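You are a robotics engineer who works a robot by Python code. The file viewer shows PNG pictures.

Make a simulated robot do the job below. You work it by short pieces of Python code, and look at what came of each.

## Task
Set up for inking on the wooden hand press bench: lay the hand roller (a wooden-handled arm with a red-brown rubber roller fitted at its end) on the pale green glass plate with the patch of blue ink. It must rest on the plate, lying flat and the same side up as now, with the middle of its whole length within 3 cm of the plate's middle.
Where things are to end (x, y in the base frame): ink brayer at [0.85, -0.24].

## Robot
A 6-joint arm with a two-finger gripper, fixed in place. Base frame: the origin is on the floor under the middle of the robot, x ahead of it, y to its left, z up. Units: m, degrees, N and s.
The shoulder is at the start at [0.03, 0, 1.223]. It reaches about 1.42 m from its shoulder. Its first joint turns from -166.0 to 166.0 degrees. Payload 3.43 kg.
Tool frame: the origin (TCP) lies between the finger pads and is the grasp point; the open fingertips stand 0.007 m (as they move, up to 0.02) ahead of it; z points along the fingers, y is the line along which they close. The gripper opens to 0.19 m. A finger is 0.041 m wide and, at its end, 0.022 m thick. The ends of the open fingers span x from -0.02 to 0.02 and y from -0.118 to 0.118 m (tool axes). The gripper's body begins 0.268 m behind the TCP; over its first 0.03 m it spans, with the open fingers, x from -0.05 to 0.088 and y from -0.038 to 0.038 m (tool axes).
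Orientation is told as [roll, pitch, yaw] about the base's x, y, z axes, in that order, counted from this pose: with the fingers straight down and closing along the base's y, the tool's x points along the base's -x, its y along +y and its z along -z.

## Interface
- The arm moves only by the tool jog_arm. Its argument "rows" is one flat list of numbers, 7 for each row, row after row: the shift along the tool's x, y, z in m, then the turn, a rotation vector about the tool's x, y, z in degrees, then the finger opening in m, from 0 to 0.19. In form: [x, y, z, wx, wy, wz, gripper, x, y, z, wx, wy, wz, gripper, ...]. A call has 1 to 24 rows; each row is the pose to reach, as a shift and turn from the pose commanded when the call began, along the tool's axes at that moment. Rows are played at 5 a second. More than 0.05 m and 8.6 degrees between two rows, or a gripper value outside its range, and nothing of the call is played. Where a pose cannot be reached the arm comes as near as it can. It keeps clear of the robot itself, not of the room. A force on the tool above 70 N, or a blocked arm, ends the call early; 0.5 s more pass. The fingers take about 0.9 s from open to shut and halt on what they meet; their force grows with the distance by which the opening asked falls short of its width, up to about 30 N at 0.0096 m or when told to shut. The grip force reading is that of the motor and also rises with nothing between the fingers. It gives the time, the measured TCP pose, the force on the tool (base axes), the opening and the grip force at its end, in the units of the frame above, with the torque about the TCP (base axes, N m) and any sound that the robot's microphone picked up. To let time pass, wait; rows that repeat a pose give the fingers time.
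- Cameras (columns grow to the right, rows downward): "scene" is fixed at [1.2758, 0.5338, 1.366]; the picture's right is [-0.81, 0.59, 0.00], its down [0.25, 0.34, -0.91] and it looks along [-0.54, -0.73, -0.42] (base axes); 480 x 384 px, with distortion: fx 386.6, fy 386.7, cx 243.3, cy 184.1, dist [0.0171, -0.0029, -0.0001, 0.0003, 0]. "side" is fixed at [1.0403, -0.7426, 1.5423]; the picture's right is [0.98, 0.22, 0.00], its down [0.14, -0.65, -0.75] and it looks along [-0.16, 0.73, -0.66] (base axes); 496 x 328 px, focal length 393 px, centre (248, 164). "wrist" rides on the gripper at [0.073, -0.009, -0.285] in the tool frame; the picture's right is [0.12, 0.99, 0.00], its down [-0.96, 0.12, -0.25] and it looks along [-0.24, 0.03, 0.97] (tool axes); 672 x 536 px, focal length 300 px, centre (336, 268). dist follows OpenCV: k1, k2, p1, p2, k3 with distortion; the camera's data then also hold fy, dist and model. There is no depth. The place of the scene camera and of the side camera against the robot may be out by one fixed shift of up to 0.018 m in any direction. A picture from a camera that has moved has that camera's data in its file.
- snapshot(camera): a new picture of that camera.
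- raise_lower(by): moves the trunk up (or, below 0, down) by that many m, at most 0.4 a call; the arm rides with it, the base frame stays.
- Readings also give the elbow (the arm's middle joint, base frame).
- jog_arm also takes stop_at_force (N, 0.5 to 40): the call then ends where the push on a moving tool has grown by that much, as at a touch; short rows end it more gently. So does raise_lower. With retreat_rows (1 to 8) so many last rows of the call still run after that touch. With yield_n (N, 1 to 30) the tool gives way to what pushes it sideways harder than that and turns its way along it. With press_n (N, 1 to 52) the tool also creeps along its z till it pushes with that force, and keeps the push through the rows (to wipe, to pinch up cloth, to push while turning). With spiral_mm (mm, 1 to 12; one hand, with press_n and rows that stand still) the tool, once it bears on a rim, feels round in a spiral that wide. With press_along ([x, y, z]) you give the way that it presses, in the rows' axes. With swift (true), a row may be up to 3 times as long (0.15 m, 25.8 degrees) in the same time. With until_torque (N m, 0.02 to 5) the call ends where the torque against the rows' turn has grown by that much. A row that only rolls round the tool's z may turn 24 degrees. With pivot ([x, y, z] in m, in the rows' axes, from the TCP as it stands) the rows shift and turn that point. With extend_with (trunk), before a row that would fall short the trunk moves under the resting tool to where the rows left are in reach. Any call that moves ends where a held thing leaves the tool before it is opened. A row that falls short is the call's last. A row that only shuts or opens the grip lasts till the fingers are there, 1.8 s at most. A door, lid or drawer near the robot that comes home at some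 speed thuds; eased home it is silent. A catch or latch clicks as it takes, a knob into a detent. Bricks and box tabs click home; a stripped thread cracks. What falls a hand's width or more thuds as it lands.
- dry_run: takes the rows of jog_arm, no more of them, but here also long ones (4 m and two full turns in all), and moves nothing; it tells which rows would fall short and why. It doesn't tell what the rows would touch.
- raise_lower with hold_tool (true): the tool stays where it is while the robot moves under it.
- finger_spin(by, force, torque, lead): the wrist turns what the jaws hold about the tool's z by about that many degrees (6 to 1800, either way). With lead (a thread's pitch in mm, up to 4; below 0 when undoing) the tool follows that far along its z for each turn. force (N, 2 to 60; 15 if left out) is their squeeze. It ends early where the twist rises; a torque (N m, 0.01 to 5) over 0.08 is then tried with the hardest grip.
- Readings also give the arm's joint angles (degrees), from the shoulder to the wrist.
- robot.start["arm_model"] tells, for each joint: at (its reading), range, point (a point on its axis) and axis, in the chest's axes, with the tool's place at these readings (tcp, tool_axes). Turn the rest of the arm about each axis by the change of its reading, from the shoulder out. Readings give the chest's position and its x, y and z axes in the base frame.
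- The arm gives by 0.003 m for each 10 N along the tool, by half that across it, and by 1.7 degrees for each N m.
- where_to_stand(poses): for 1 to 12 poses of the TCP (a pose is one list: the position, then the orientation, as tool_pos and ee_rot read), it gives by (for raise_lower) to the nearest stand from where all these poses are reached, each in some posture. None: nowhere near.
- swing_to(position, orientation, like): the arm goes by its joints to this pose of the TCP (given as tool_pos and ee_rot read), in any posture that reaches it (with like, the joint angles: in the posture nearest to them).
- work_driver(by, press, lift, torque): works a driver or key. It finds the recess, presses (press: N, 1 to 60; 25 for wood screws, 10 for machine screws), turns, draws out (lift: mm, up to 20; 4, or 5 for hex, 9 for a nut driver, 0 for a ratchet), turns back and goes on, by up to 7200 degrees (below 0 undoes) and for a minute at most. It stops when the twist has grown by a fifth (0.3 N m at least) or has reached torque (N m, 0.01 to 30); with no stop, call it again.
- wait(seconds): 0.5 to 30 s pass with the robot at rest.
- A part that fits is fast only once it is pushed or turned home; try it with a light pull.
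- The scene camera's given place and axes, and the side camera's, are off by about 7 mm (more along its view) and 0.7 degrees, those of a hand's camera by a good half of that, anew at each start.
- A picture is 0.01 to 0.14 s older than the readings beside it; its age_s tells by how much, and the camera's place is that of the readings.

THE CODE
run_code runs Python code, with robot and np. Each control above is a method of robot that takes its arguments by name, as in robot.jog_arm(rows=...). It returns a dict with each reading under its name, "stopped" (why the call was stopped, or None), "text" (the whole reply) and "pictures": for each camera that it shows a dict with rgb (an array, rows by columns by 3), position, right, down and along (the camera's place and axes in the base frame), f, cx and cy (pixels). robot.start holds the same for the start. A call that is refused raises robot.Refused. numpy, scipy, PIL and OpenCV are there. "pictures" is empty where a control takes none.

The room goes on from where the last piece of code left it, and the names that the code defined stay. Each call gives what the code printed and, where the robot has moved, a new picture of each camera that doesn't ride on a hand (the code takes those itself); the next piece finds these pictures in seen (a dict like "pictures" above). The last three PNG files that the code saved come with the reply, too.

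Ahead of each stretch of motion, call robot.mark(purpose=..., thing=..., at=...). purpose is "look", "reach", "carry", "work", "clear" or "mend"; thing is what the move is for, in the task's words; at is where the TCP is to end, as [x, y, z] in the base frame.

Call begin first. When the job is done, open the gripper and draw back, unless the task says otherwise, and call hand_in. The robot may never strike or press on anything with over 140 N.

Request:
begin()

```text
The code runs in /workdir/runs/start0.
time: 0.0
tool_pos: [0.6856, 0.272, 1.0977]
ee_rot: [-0.1, 0.1, 0.0]
wrist_force: [0.1, 0.3, 1.0]
torque: [-0.02, -0.01, -0.01]
grip_width: 0.1901
finger_force: 0.0
joint angles: [-22.5, 29.3, 0.0, 92.0, 0.0, 58.7, 22.5]
elbow: [0.3231, 0.1228, 1.6967]
trunk travel left (down, up): [-0.2, 0.24]
chest position: [0.0012, -0.0008, 1.2213]
chest axes: [[1.0, -0.0002, -0.0008], [0.0002, 1.0, -0.0001], [0.0008, 0.0001, 1.0]]
at 0 s; pictures: scene, side
```

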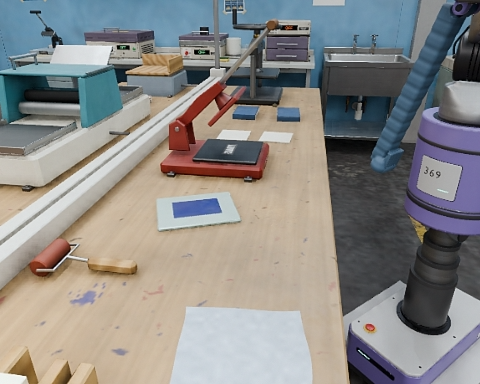

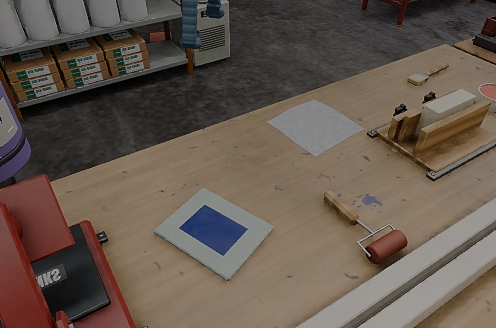

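```python
from PIL import Image
import cv2
print({k:v for k,v in robot.start.items() if k not in('pictures','text')})
P={}
for c in ['scene','side','wrist']:
    r=robot.snapshot(camera=c)
    p=r['pictures'][c]
    P[c]=p
    print(c,{k:v for k,v in p.items() if k!='rgb'})
    im=Image.fromarray(p['rgb'])
    im.resize((im.width*(2 if c=='wrist' else 3),im.height*(2 if c=='wrist' else 3)),Image.LANCZOS).save(c+'.png')
```

```text
{'stopped': None, 'time': 0.0, 'tool_pos': [0.6856, 0.272, 1.0977], 'ee_rot': [-0.1, 0.1, 0.0], 'wrist_force': [0.1, 0.3, 1.0], 'torque': [-0.02, -0.01, -0.01], 'grip_width': 0.1901, 'finger_force': 0.0, 'joint angles': [-22.5, 29.3, 0.0, 92.0, 0.0, 58.7, 22.5], 'elbow': [0.3231, 0.1228, 1.6967], 'trunk travel left (down, up)': [-0.2, 0.24], 'chest position': [0.0012, -0.0008, 1.2213], 'chest axes': [[1.0, -0.0002, -0.0008], [0.0002, 1.0, -0.0001], [0.0008, 0.0001, 1.0]], 'arm_model': {'at': [-22.53, 29.28, 0.0, 91.97, 0.0, 58.74, 22.53], 'range': [[-164.0, 164.0], [-84.0, 118.0], [0.0, 0.0], [2.0, 147.0], [-164.0, 164.0], [-115.0, 115.0], [-172.0, 172.0]], 'point': [[0.0291, -0.0001, -0.1765], [0.029, -0.0001, 0.0015], [0.1061, 0.032, 0.1507], [0.3224, 0.1218, 0.4769], [0.4526, 0.1758, 0.4441], [0.6836, 0.2716, 0.2926], [0.6837, 0.2716, 0.2226]], 'axis': [[0.0008, 0.0001, -1.0], [-0.3832, 0.9237, -0.0003], [0.0, 0.0, 0.0], [-0.3832, 0.9237, -0.0003], [0.79, 0.3276, -0.5182], [-0.3832, 0.9237, -0.0003], [0.0009, 0.0001, -1.0]], 'slides': [False, False, False, False, False, False, False], 'tcp': [0.684, 0.2716, -0.1224], 'tool_axes': [[-1.0, 0.0, -0.0009], [0.0, 1.0, 0.0001], [0.0009, 0.0001, -1.0]]}}
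scene {'position': array([1.2758, 0.5338, 1.366 ]), 'right': array([-0.8071,  0.5904,  0.    ]), 'down': array([ 0.2451,  0.335 , -0.9098]), 'along': array([-0.5372, -0.7343, -0.4151]), 'f': 386.6, 'cx': 243.3, 'cy': 184.1, 'fy': 386.7, 'dist': array([ 0.0171, -0.0029, -0.0001,  0.0003,  0.    ]), 'model': 'radial', 'age_s': 0.039}
side {'position': array([ 1.0403, -0.7426,  1.5423]), 'right': array([0.9764, 0.2161, 0.    ]), 'down': array([ 0.1431, -0.6462, -0.7496]), 'along': array([-0.162 ,  0.7319, -0.6618]), 'f': 392.9, 'cx': 248.0, 'cy': 164.0, 'age_s': 0.042}
wrist {'position': array([0.6132, 0.2631, 1.3809]), 'right': array([-0.1203,  0.9927,  0.0013]), 'down': array([0.9619, 0.1162, 0.2475]), 'along': array([ 0.2456,  0.031 , -0.9689]), 'f': 300.0, 'cx': 336.0, 'cy': 268.0, 'age_s': 0.023}
at 0 s; pictures: scene.png, side.png, wrist.png
```

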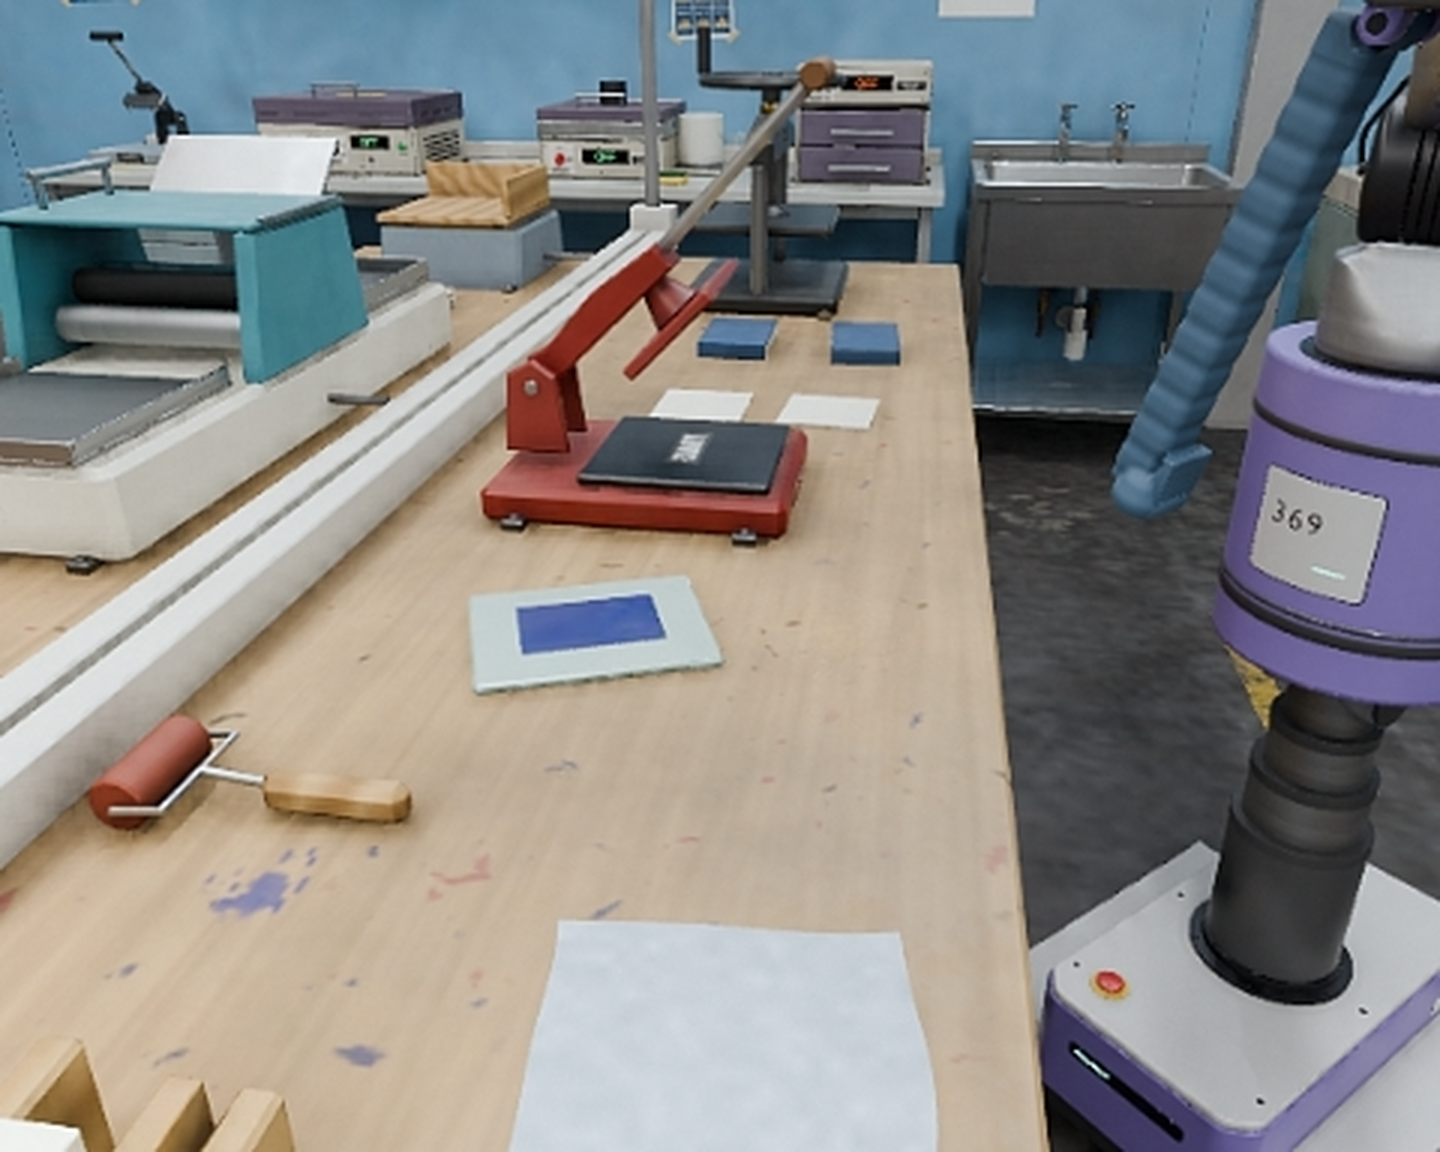

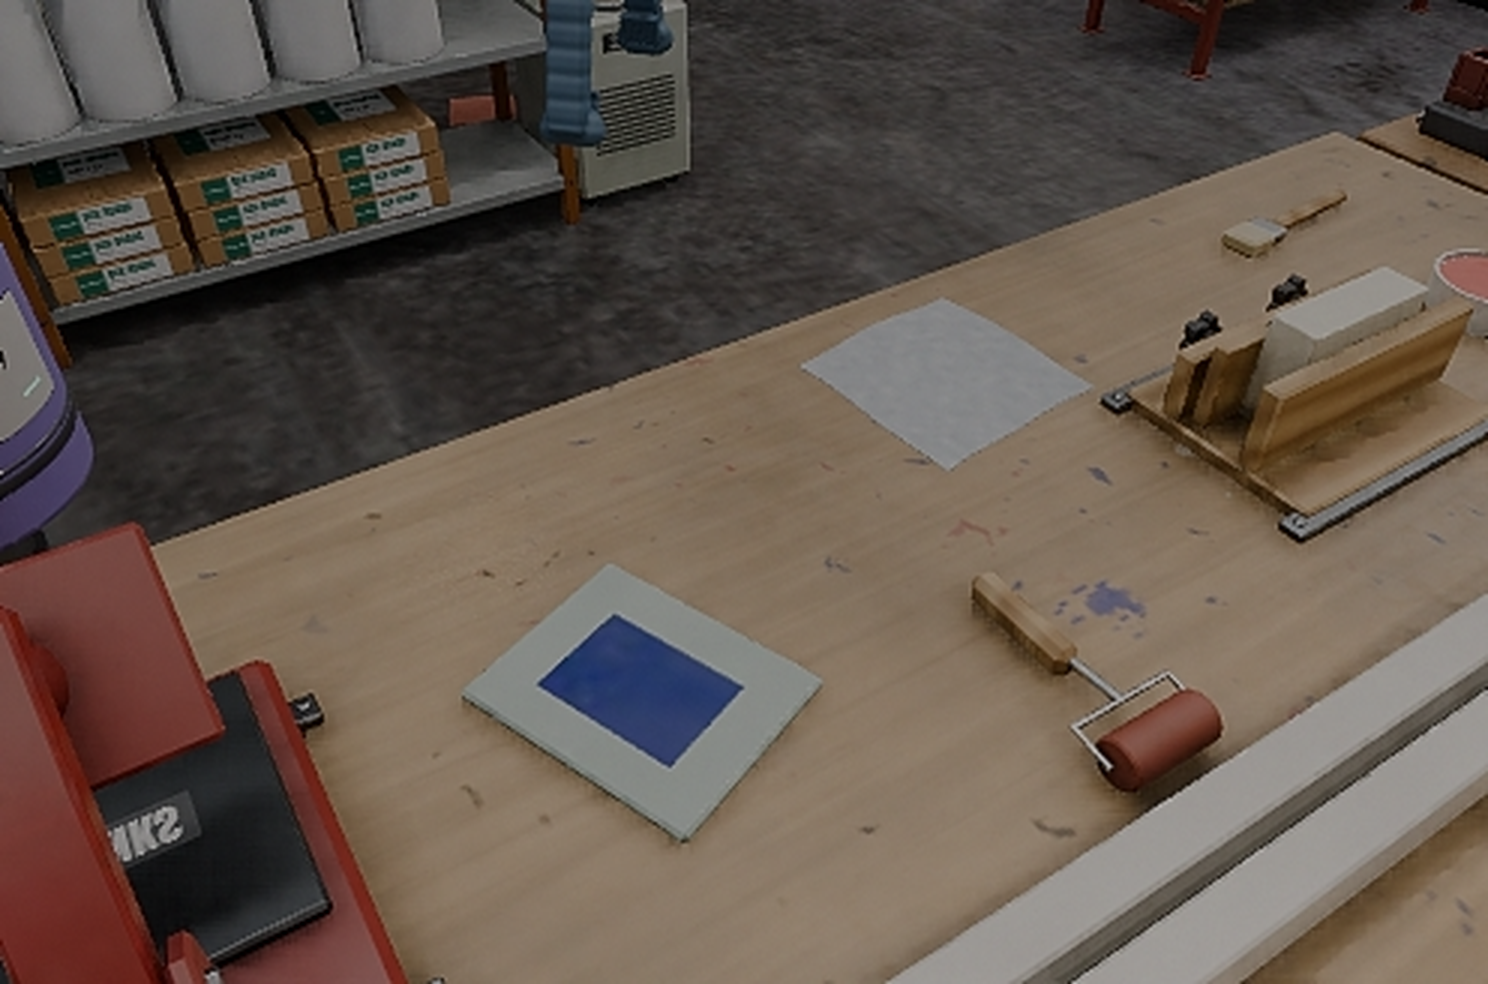

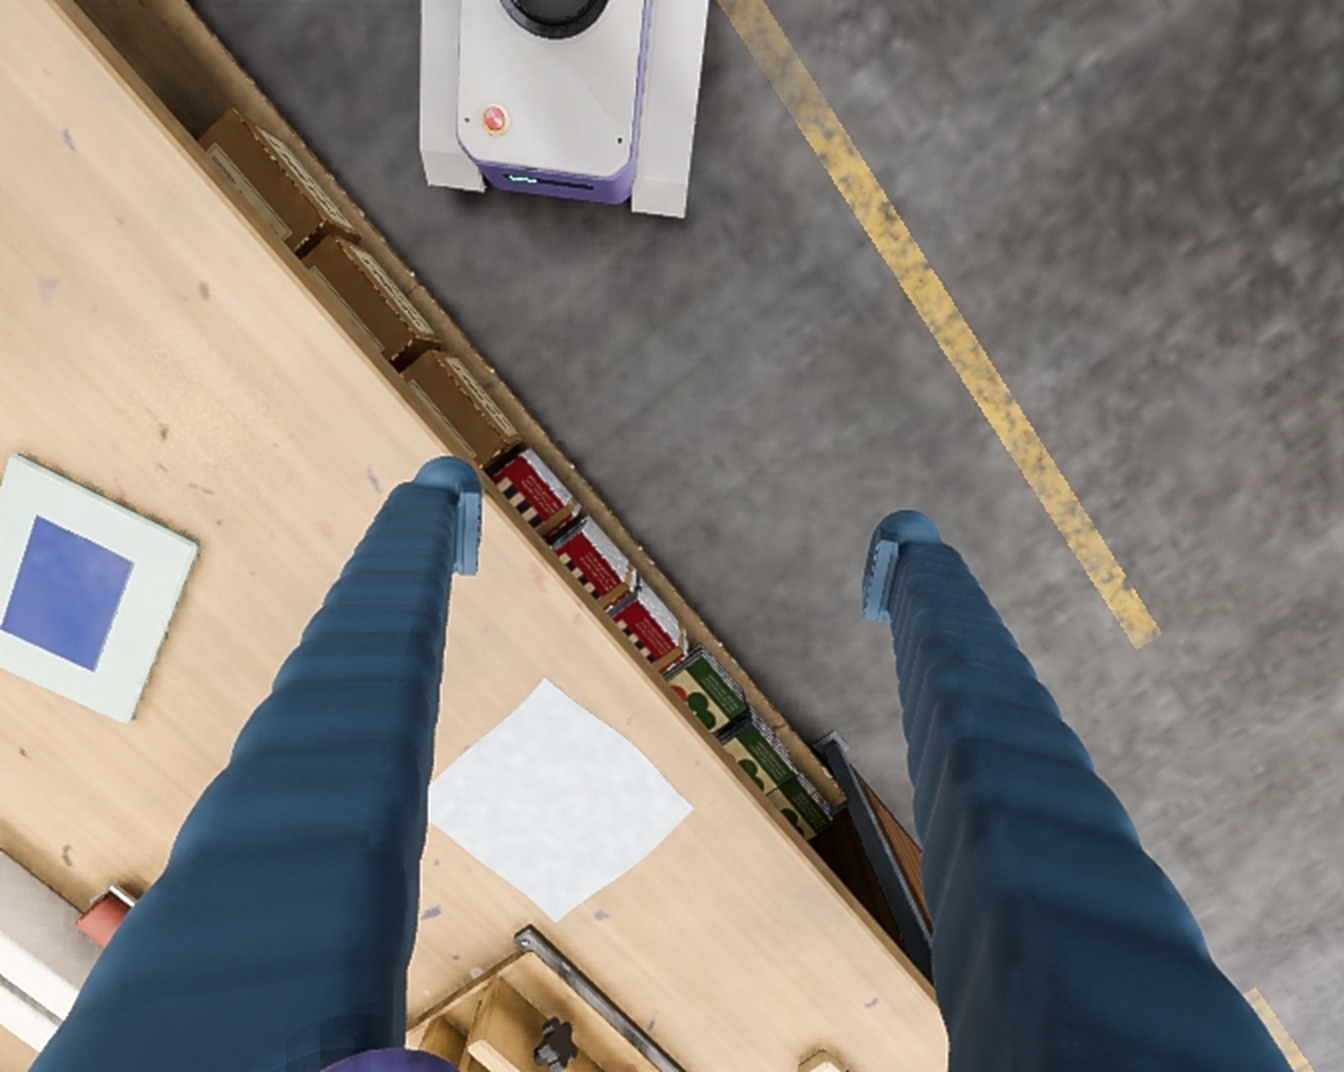

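```python
from PIL import ImageDraw
def crop(p,box,s,name,grid=10,gain=1.0):
    im=Image.fromarray(np.clip(p['rgb'].astype(float)*gain,0,255).astype(np.uint8)).crop(box)
    im=im.resize((im.width*s,im.height*s),Image.BICUBIC)
    d=ImageDraw.Draw(im)
    for x in range((box[0]//grid+1)*grid,box[2],grid):
        X=(x-box[0]+0.5)*s
        d.line([(X,0),(X,8)],fill=(255,255,0)); d.text((X+2,8),str(x),fill=(0,0,0))
    for y in range((box[1]//grid+1)*grid,box[3],grid):
        Y=(y-box[1]+0.5)*s
        d.line([(0,Y),(8,Y)],fill=(255,255,0)); d.text((10,Y-5),str(y),fill=(0,0,0))
    im.save(name)
crop(P['scene'],(20,180,260,300),6,'a.png')
crop(P['side'],(140,170,420,290),5,'b.png',gain=1.6)
crop(P['wrist'],(0,200,150,480),4,'c.png')
```

```text
at 0 s; pictures: a.png, b.png, c.png
```

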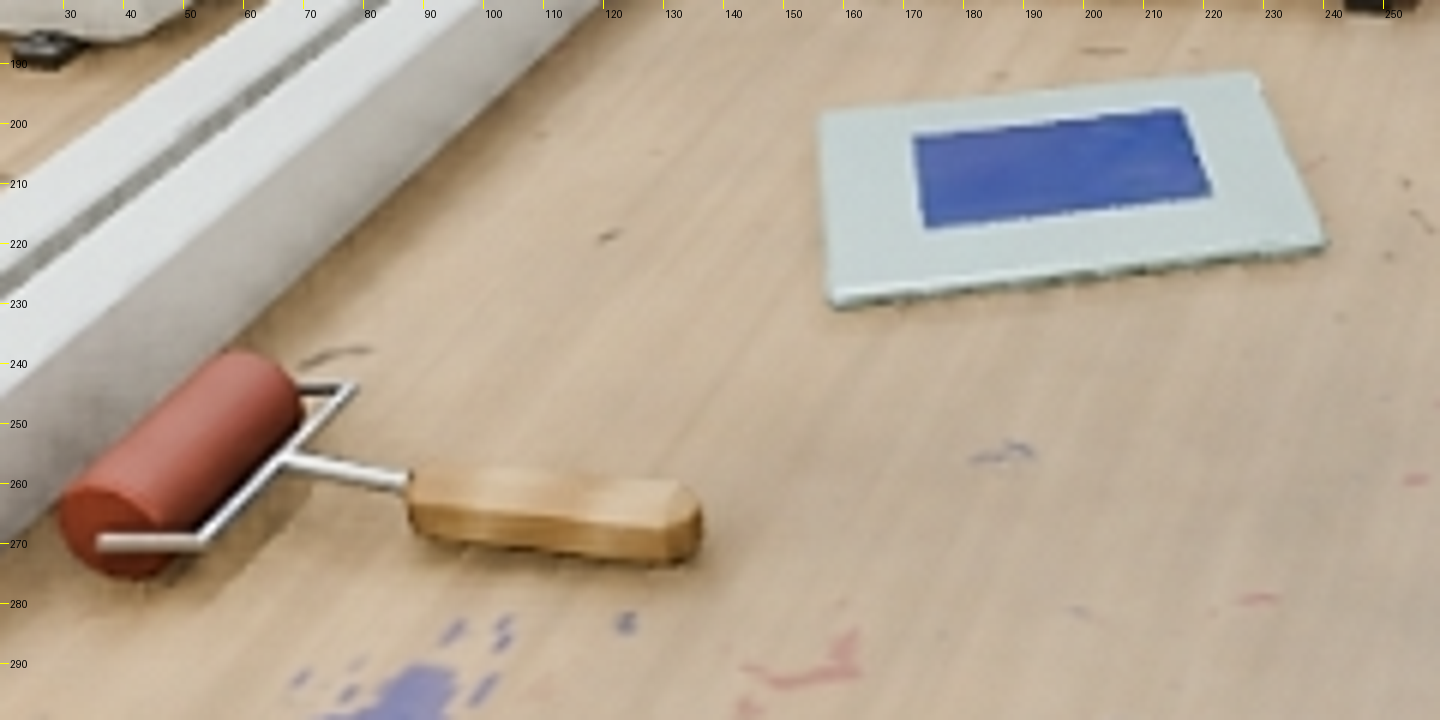

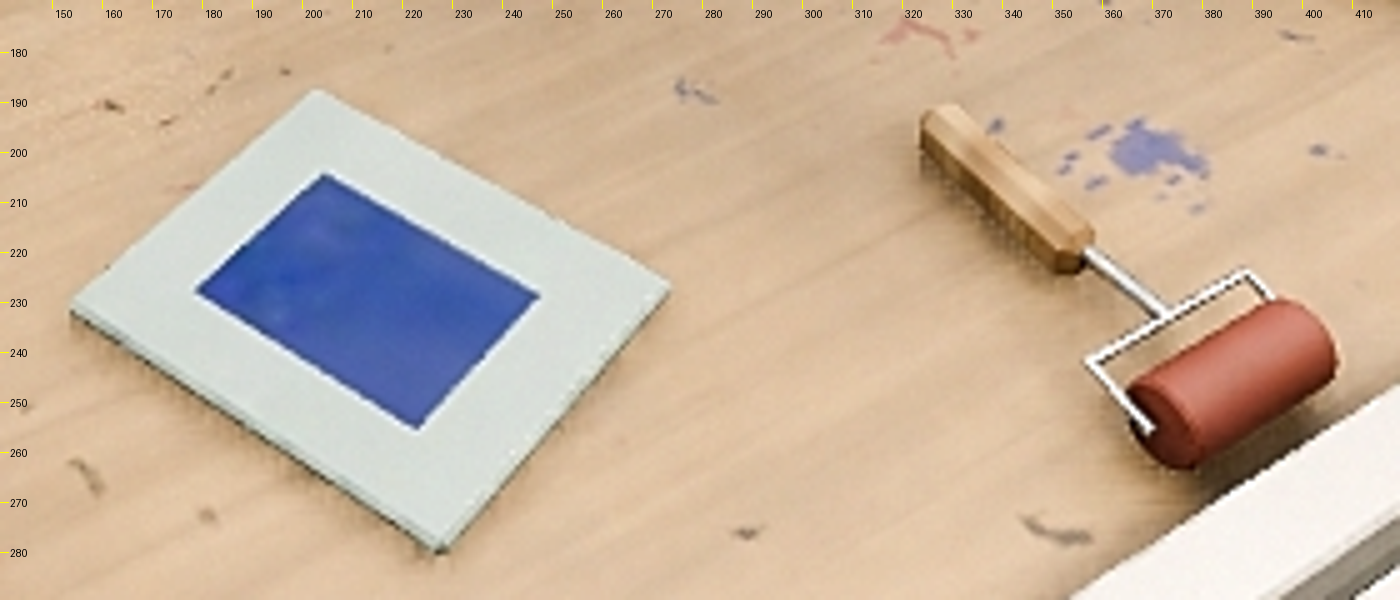

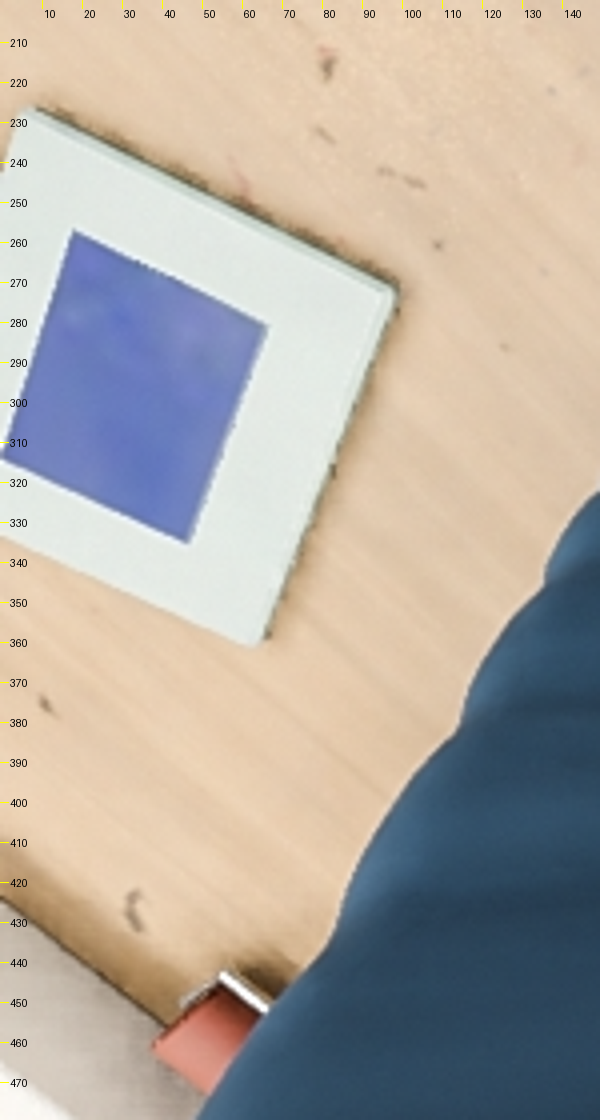

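```python
def ray(p,uv):
    u,v=uv
    if 'dist' in p:
        K=np.array([[p['f'],0,p['cx']],[0,p['fy'],p['cy']],[0,0,1.]])
        x,y=cv2.undistortPoints(np.array([[[u,v]]],float),K,np.array(p['dist'],float))[0,0]
    else:
        x,y=(u-p['cx'])/p['f'],(v-p['cy'])/p['f']
    d=x*np.array(p['right'])+y*np.array(p['down'])+np.array(p['along'])
    return np.array(p['position']),d/np.linalg.norm(d)
def tri(obs):
    A=np.zeros((3,3));b=np.zeros(3);rs=[]
    for p,uv in obs:
        o,d=ray(p,uv);M=np.eye(3)-np.outer(d,d);A+=M;b+=M@o;rs.append((o,M))
    X=np.linalg.solve(A,b)
    return X,[np.linalg.norm(M@(X-o)) for o,M in rs]
def onz(p,uv,z):
    o,d=ray(p,uv);return o+d*(z-o[2])/d[2]
def proj(p,X):
    d=np.array(X)-p['position'];x,y,z=d@p['right'],d@p['down'],d@p['along']
    x/=z;y/=z
    if 'dist' in p:
        r2=x*x+y*y;k=p['dist'];s=1+k[0]*r2+k[1]*r2*r2
        x,y=x*s,y*s
    return np.array([p['cx']+p['f']*x,p['cy']+p['f']*y])
np.set_printoptions(precision=4,suppress=True)
A=lambda x,y:(20+x/6-0.5,180+y/6-0.5)
B=lambda x,y:(140+x/5-0.5,170+y/5-0.5)
C=lambda x,y:(x/4-0.5,200+y/4-0.5)
pts={
'ink1':dict(scene=A(1212,195),side=B(325,173),wrist=C(268,325)),
'ink2':dict(scene=A(1181,108),side=B(195,290),wrist=C(73,229)),
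'ink3':dict(scene=A(913,135),side=B(417,431),wrist=C(2,457)),
'ink4':dict(scene=A(924,229),side=B(541,295),wrist=C(188,544)),
'pl1':dict(scene=A(1326,238),side=B(317,89),wrist=C(394,293)),
'pl2':dict(scene=A(1254,71),side=B(71,303),wrist=C(24,107)),
'pl3':dict(scene=A(818,113),side=B(441,543)),
'pl4':dict(scene=A(829,295),side=B(671,285),wrist=C(257,645)),
'T':dict(scene=A(287,458),side=B(1167,317)),
'frA':dict(scene=A(351,387),side=B(1091,361),wrist=C(224,975)),
'frB':dict(scene=A(203,542),side=B(1246,273)),
'neck':dict(scene=A(408,481),side=B(1084,252)),
'spot':dict(scene=A(626,623),side=B(995,125)),
'spot2':dict(scene=A(610,236),side=B(747,533),wrist=C(46,705)),
}
for k,o in pts.items():
    print(k,*tri([(P[c],uv) for c,uv in o.items()]))
    if len(o)==3:
        for cs in [('scene','side'),('scene','wrist'),('side','wrist')]:
            X,e=tri([(P[c],o[c]) for c in cs]);print('    ',cs,X,np.round(e,4))
```

```text
ink1 [ 0.8164 -0.1795  0.8959] [np.float64(0.007646149934858687), np.float64(0.0006981338591947326), np.float64(0.007655584699347131)]
     ('scene', 'side') [ 0.818  -0.1848  0.9012] [0.0004 0.0004]
     ('scene', 'wrist') [ 0.8166 -0.1779  0.8972] [0.0076 0.0076]
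     ('side', 'wrist') [ 0.8148 -0.175   0.8898] [0.0003 0.0003]
ink2 [ 0.7833 -0.2556  0.8961] [np.float64(0.007444739879004598), np.float64(0.0006078612415312027), np.float64(0.007496226432620744)]
     ('scene', 'side') [ 0.785  -0.2603  0.9016] [0.0003 0.0003]
     ('scene', 'wrist') [ 0.7837 -0.2539  0.8973] [0.0074 0.0074]
     ('side', 'wrist') [ 0.7815 -0.2515  0.8901] [0.0007 0.0007]
ink3 [ 0.8925 -0.3028  0.8951] [np.float64(0.008049109288797698), np.float64(0.000816434012413525), np.float64(0.008064199249434129)]
     ('scene', 'side') [ 0.8936 -0.3078  0.9013] [0.0004 0.0004]
     ('scene', 'wrist') [ 0.8925 -0.3004  0.8967] [0.008 0.008]
     ('side', 'wrist') [ 0.8913 -0.2989  0.888 ] [0.0004 0.0004]
ink4 [ 0.9255 -0.226   0.895 ] [np.float64(0.007609166803819245), np.float64(0.0004968342313770906), np.float64(0.007595443415670679)]
     ('scene', 'side') [ 0.9267 -0.2311  0.9005] [0.0002 0.0002]
     ('scene', 'wrist') [ 0.9256 -0.2248  0.8959] [0.0076 0.0076]
     ('side', 'wrist') [ 0.9243 -0.2217  0.8888] [0. 0.]
pl1 [ 0.7961 -0.1268  0.8933] [np.float64(0.007178565043987779), np.float64(0.0008705852232933347), np.float64(0.0072127307165803034)]
     ('scene', 'side') [ 0.7975 -0.1321  0.898 ] [0.0005 0.0005]
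     ('scene', 'wrist') [ 0.7964 -0.125   0.895 ] [0.0071 0.0071]
     ('side', 'wrist') [ 0.7946 -0.1225  0.8876] [0.0005 0.0005]
pl2 [ 0.7339 -0.2712  0.8938] [np.float64(0.007684836755778871), np.float64(0.0010216762153192236), np.float64(0.007771561931657444)]
     ('scene', 'side') [ 0.7355 -0.2759  0.8995] [0.001 0.001]
     ('scene', 'wrist') [ 0.7346 -0.2679  0.8962] [0.0076 0.0076]
     ('side', 'wrist') [ 0.7321 -0.2674  0.8874] [0.0012 0.0012]
pl3 [ 0.9163 -0.354   0.9006] [np.float64(0.0007116194469152648), np.float64(0.0007116194469153807)]
pl4 [ 0.977  -0.2053  0.8911] [np.float64(0.008500605833455986), np.float64(0.0008537360496455794), np.float64(0.008522749791649721)]
     ('scene', 'side') [ 0.978  -0.2113  0.8972] [0.0001 0.0001]
     ('scene', 'wrist') [ 0.9766 -0.2036  0.8926] [0.0085 0.0085]
     ('side', 'wrist') [ 0.9764 -0.2007  0.8839] [0.0004 0.0004]
T [ 1.178  -0.197   0.9126] [np.float64(1.25318046940626e-06), np.float64(1.253180469401833e-06)]
frA [ 1.1485 -0.222   0.9081] [np.float64(0.007314561749572018), np.float64(0.0006831492947012916), np.float64(0.007474569771405933)]
     ('scene', 'side') [ 1.1487 -0.2269  0.9135] [0.0006 0.0006]
     ('scene', 'wrist') [ 1.1478 -0.221   0.9088] [0.0074 0.0074]
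     ('side', 'wrist') [ 1.1489 -0.2183  0.9018] [0.0014 0.0014]
frB [ 1.2106 -0.1659  0.9119] [np.float64(0.00020817773956671777), np.float64(0.0002081777395665671)]
neck [ 1.1469 -0.1659  0.9085] [np.float64(0.0014335510443656899), np.float64(0.00143355104436566)]
spot [ 1.1085 -0.0784  0.8883] [np.float64(0.0009890769537426525), np.float64(0.0009890769537425157)]
spot2 [ 1.0256 -0.3134  0.8845] [np.float64(0.007877988572142527), np.float64(0.0008308539811701759), np.float64(0.007893394641755952)]
     ('scene', 'side') [ 1.0261 -0.3185  0.8906] [0.0003 0.0003]
     ('scene', 'wrist') [ 1.0253 -0.311   0.8861] [0.0078 0.0078]
     ('side', 'wrist') [ 1.0254 -0.3098  0.8773] [0.0001 0.0001]
at 0 s; pictures: none, as the robot has not moved
```

```python
from scipy.spatial.transform import Rotation as Rot
print('handle end',tri([(P['scene'],A(695,523)),(P['side'],B(932,120))]))
print('axle near scene',onz(P['scene'],A(100,543),0.914),'axle near side',onz(P['side'],B(1152,430),0.914))
for uv in [(161,172),(262,178),(268,150)]:
    print('press base',onz(P['scene'],uv,0.895))
print('press',tri([(P['scene'],(258/1,164)),(P['side'],(80,224))]))
o,d=ray(P['scene'],(272,25))
for t in (1.0,1.1,1.2,1.3,1.4):print(o+d*t)
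print('rail',[onz(P['scene'],uv,0.89) for uv in [A(600,0),A(235,340),A(0,545)]])
R0=np.diag([-1.,1,-1])
def Rof(rpy): return Rot.from_euler('xyz',rpy,degrees=True).as_matrix()@R0
cmd={'p':np.array(robot.start['tool_pos']),'R':Rof(robot.start['ee_rot']),'g':0.19}
def torows(poses):
    rows=[]
    for p,R,g in poses:
        rows+=list(cmd['R'].T@(p-cmd['p']))+list(Rot.from_matrix(cmd['R'].T@R).as_rotvec(degrees=True))+[float(g)]
    return [float(x) for x in rows]
def ease(n):
    t=np.arange(1,n+1)/n
    return 0.5-0.5*np.cos(np.pi*t)
def line(p,rpy,g,n):
    R=Rof(rpy);w=Rot.from_matrix(cmd['R'].T@R).as_rotvec()
    return [(cmd['p']+(np.array(p)-cmd['p'])*s,cmd['R']@Rot.from_rotvec(w*s).as_matrix(),cmd['g']+(g-cmd['g'])*s) for s in ease(n)]
def play(poses,**kw):
    r=robot.jog_arm(rows=torows(poses),**kw)
    if r['stopped'] is None:
        cmd['p'],cmd['R'],cmd['g']=poses[-1]
    print(r['text'])
    return r
print(robot.where_to_stand(poses=[[1.12,-0.14,1.0,0,0,-45],[1.125,-0.14,0.905,0,0,-45],[0.85,-0.24,0.92,0,0,-24]])['text'])
print(robot.dry_run(rows=torows(line([1.125,-0.14,1.0],[0,0,-45],0.09,21)))['text'])
```

```text
handle end (array([ 1.078 , -0.0957,  0.9027]), [np.float64(1.6066138489426773e-05), np.float64(1.606613848910083e-05)])
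axle near scene [ 1.2372 -0.1814  0.914 ] axle near side [ 1.1712 -0.2555  0.914 ]
press base [ 0.8213 -0.5264  0.895 ]
press base [ 0.594  -0.3019  0.895 ]
press base [ 0.4174 -0.4874  0.895 ]
press (array([ 0.6006, -0.3175,  0.935 ]), [np.float64(0.002907926001379593), np.float64(0.002907926001379672)])
[ 0.6321 -0.2305  1.3273]
[ 0.5677 -0.3069  1.3234]
[ 0.5033 -0.3833  1.3196]
[ 0.439  -0.4598  1.3157]
[ 0.3746 -0.5362  1.3118]
rail [array([ 0.9438, -0.5577,  0.89  ]), array([ 1.1693, -0.326 ,  0.89  ]), array([ 1.2618, -0.2378,  0.89  ])]
by: None
would fall short: row 14, 15, 16, 17, 18, 19, 20, 21 (row 14: the arm is stretched; short by 0.007 m and 0.0 degrees; no clear posture reaches the last pose from here; it does with the tool turned by [0.0, -30.0, 0.0] degrees about the base axes; with extend_with the robot looks for a place from which the rows are in reach)
at 0 s; pictures: scene, side
```

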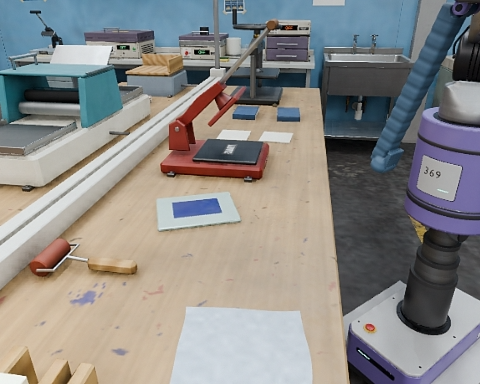

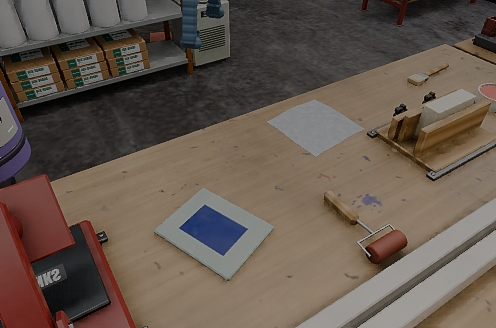

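```python
for th in (22,25,28):
    rpy=[0,-th,-45]
    z=Rof(rpy)[:,2]
    G=np.array([1.132,-0.148,0.912])
    pre=G-0.1*z
    L=line(pre,rpy,0.08,20)
    print(th,z,pre,robot.dry_run(rows=torows(L+[(G-0.05*z,Rof(rpy),0.08),(G,Rof(rpy),0.08),(G+[0,0,0.04],Rof(rpy),0.02),(np.array([0.83,-0.23,0.92]),Rof([0,-th,-24]),0.02)]))['text'])
```

```text
22 [ 0.2649 -0.2649 -0.9272] [ 1.1055 -0.1215  1.0047] every row is in reach
25 [ 0.2988 -0.2988 -0.9063] [ 1.1021 -0.1181  1.0026] every row is in reach
28 [ 0.332  -0.332  -0.8829] [ 1.0988 -0.1148  1.0003] every row is in reach
at 0 s; pictures: scene, side
```

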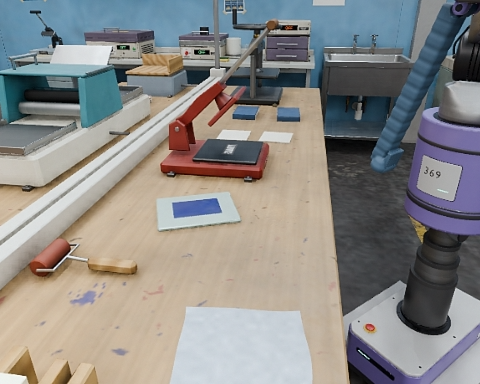

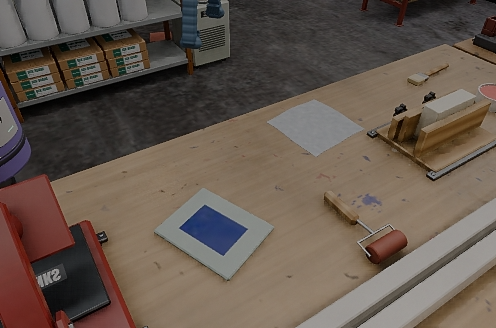

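```python
TH=25
rpy=[0,-TH,-45]
G=np.array([1.132,-0.146,0.912])
pre=G-0.1*Rof(rpy)[:,2]
robot.mark(purpose='reach',thing='hand roller',at=[float(x) for x in G])
r=play(line(pre,rpy,0.08,20))
W1=robot.snapshot(camera='wrist')['pictures']['wrist']
print({k:v for k,v in W1.items() if k!='rgb'})
Image.fromarray(W1['rgb']).resize((1344,1072),Image.LANCZOS).save('w1.png')
```

```text
time: 5.5
tool_pos: [1.0999, -0.1152, 1.0031]
ee_rot: [0.1, -25.2, -45.0]
wrist_force: [-0.6, 0.7, -0.7]
torque: [-0.02, 0.03, -0.01]
grip_width: 0.0804
finger_force: 0.0
joint angles: [-0.5, 60.7, 0.0, 46.0, -21.2, 56.8, 54.6]
elbow: [0.5495, 0.0073, 1.4625]
joints allow a turn about the tool's z of: [110.0, -220.0]
trunk travel left (down, up): [-0.2, 0.24]
chest position: [0.0015, -0.0009, 1.2213]
chest axes: [[1.0, -0.0001, -0.001], [0.0001, 1.0, 0.0], [0.001, 0.0, 1.0]]
{'position': array([0.9605, 0.0117, 1.2316]), 'right': array([ 0.6247,  0.7794, -0.0481]), 'down': array([ 0.6229, -0.4603,  0.6325]), 'along': array([ 0.4708, -0.4251, -0.7731]), 'f': 300.0, 'cx': 336.0, 'cy': 268.0, 'age_s': 0.02}
at 6 s; pictures: scene, side, w1.png
```

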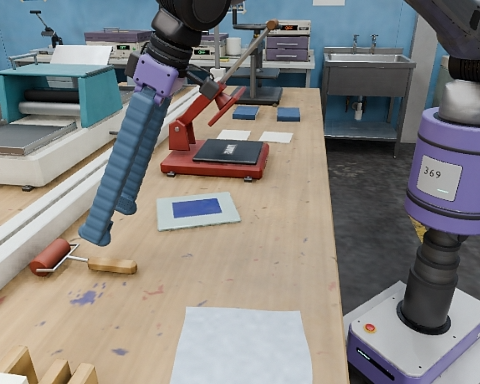

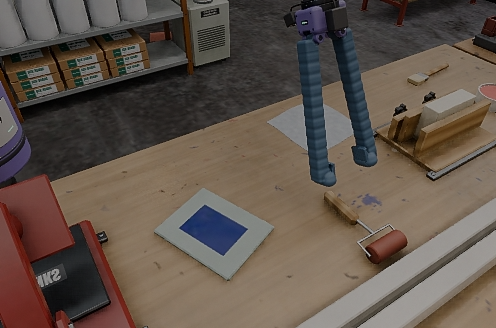

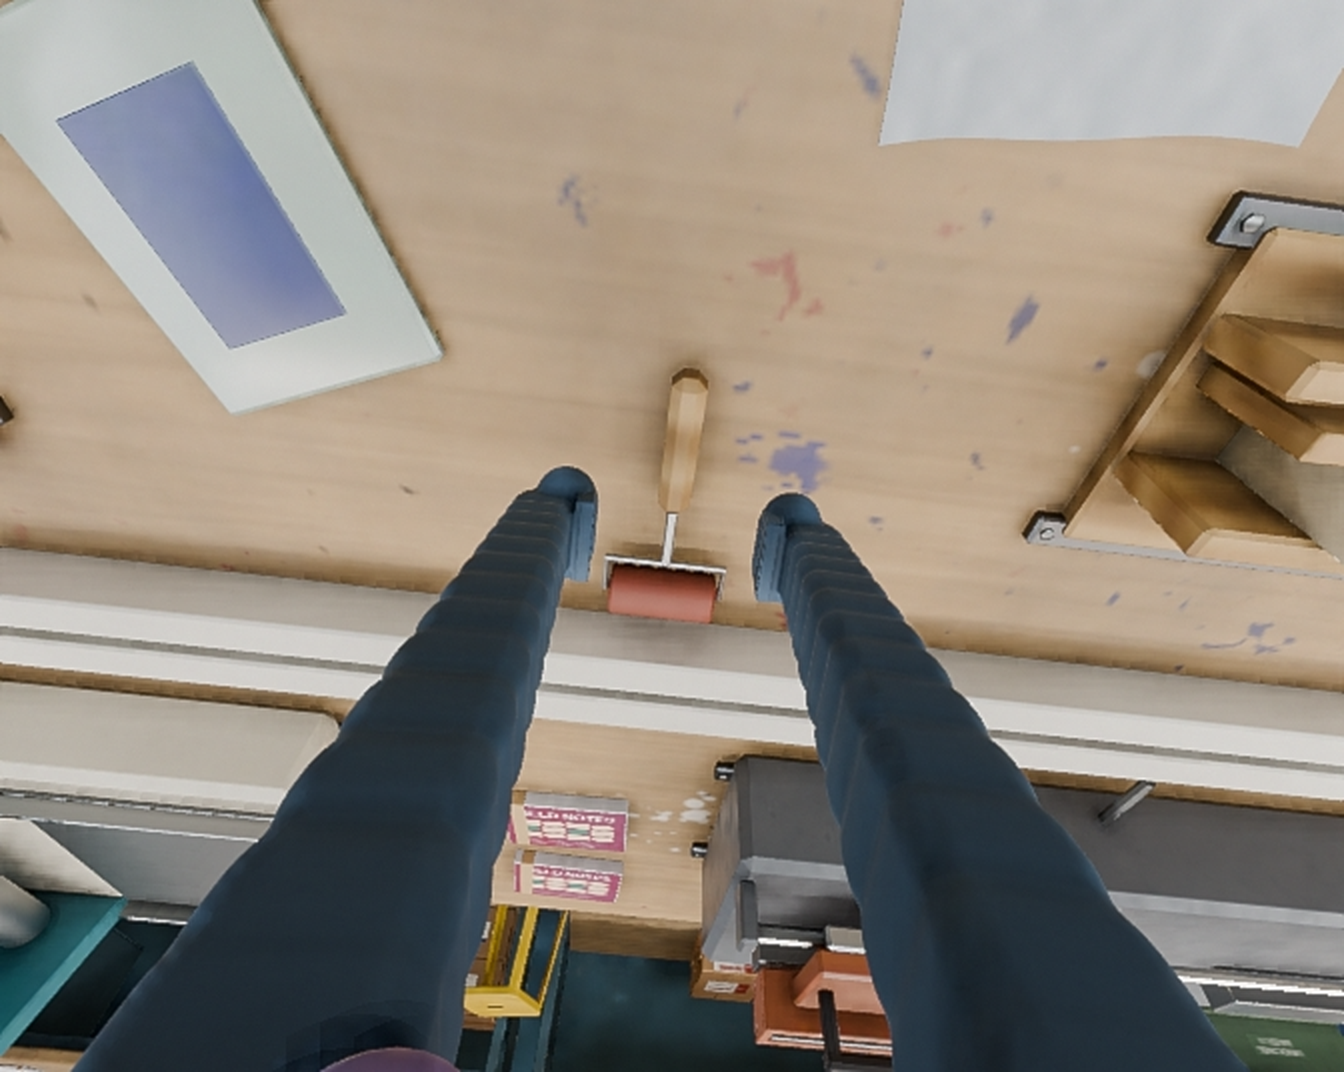

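```python
S1={c:seen[c] for c in ('scene','side')}
crop(W1,(270,170,430,320),7,'a.png')
crop(W1,(0,0,240,220),5,'b.png')
im1=Image.fromarray(S1['scene']['rgb']).crop((60,180,160,290)).resize((700,770),Image.BICUBIC)
im2=Image.fromarray(np.clip(S1['side']['rgb']*1.6,0,255).astype(np.uint8)).crop((295,130,395,240)).resize((700,770),Image.BICUBIC)
im=Image.new('RGB',(1400,770));im.paste(im1,(0,0));im.paste(im2,(700,0));im.save('c.png')
print(r['tool_pos'],r['ee_rot'])
```

```text
[1.0999, -0.1152, 1.0031] [0.1, -25.2, -45.0]
at 6 s; pictures: a.png, b.png, c.png
```

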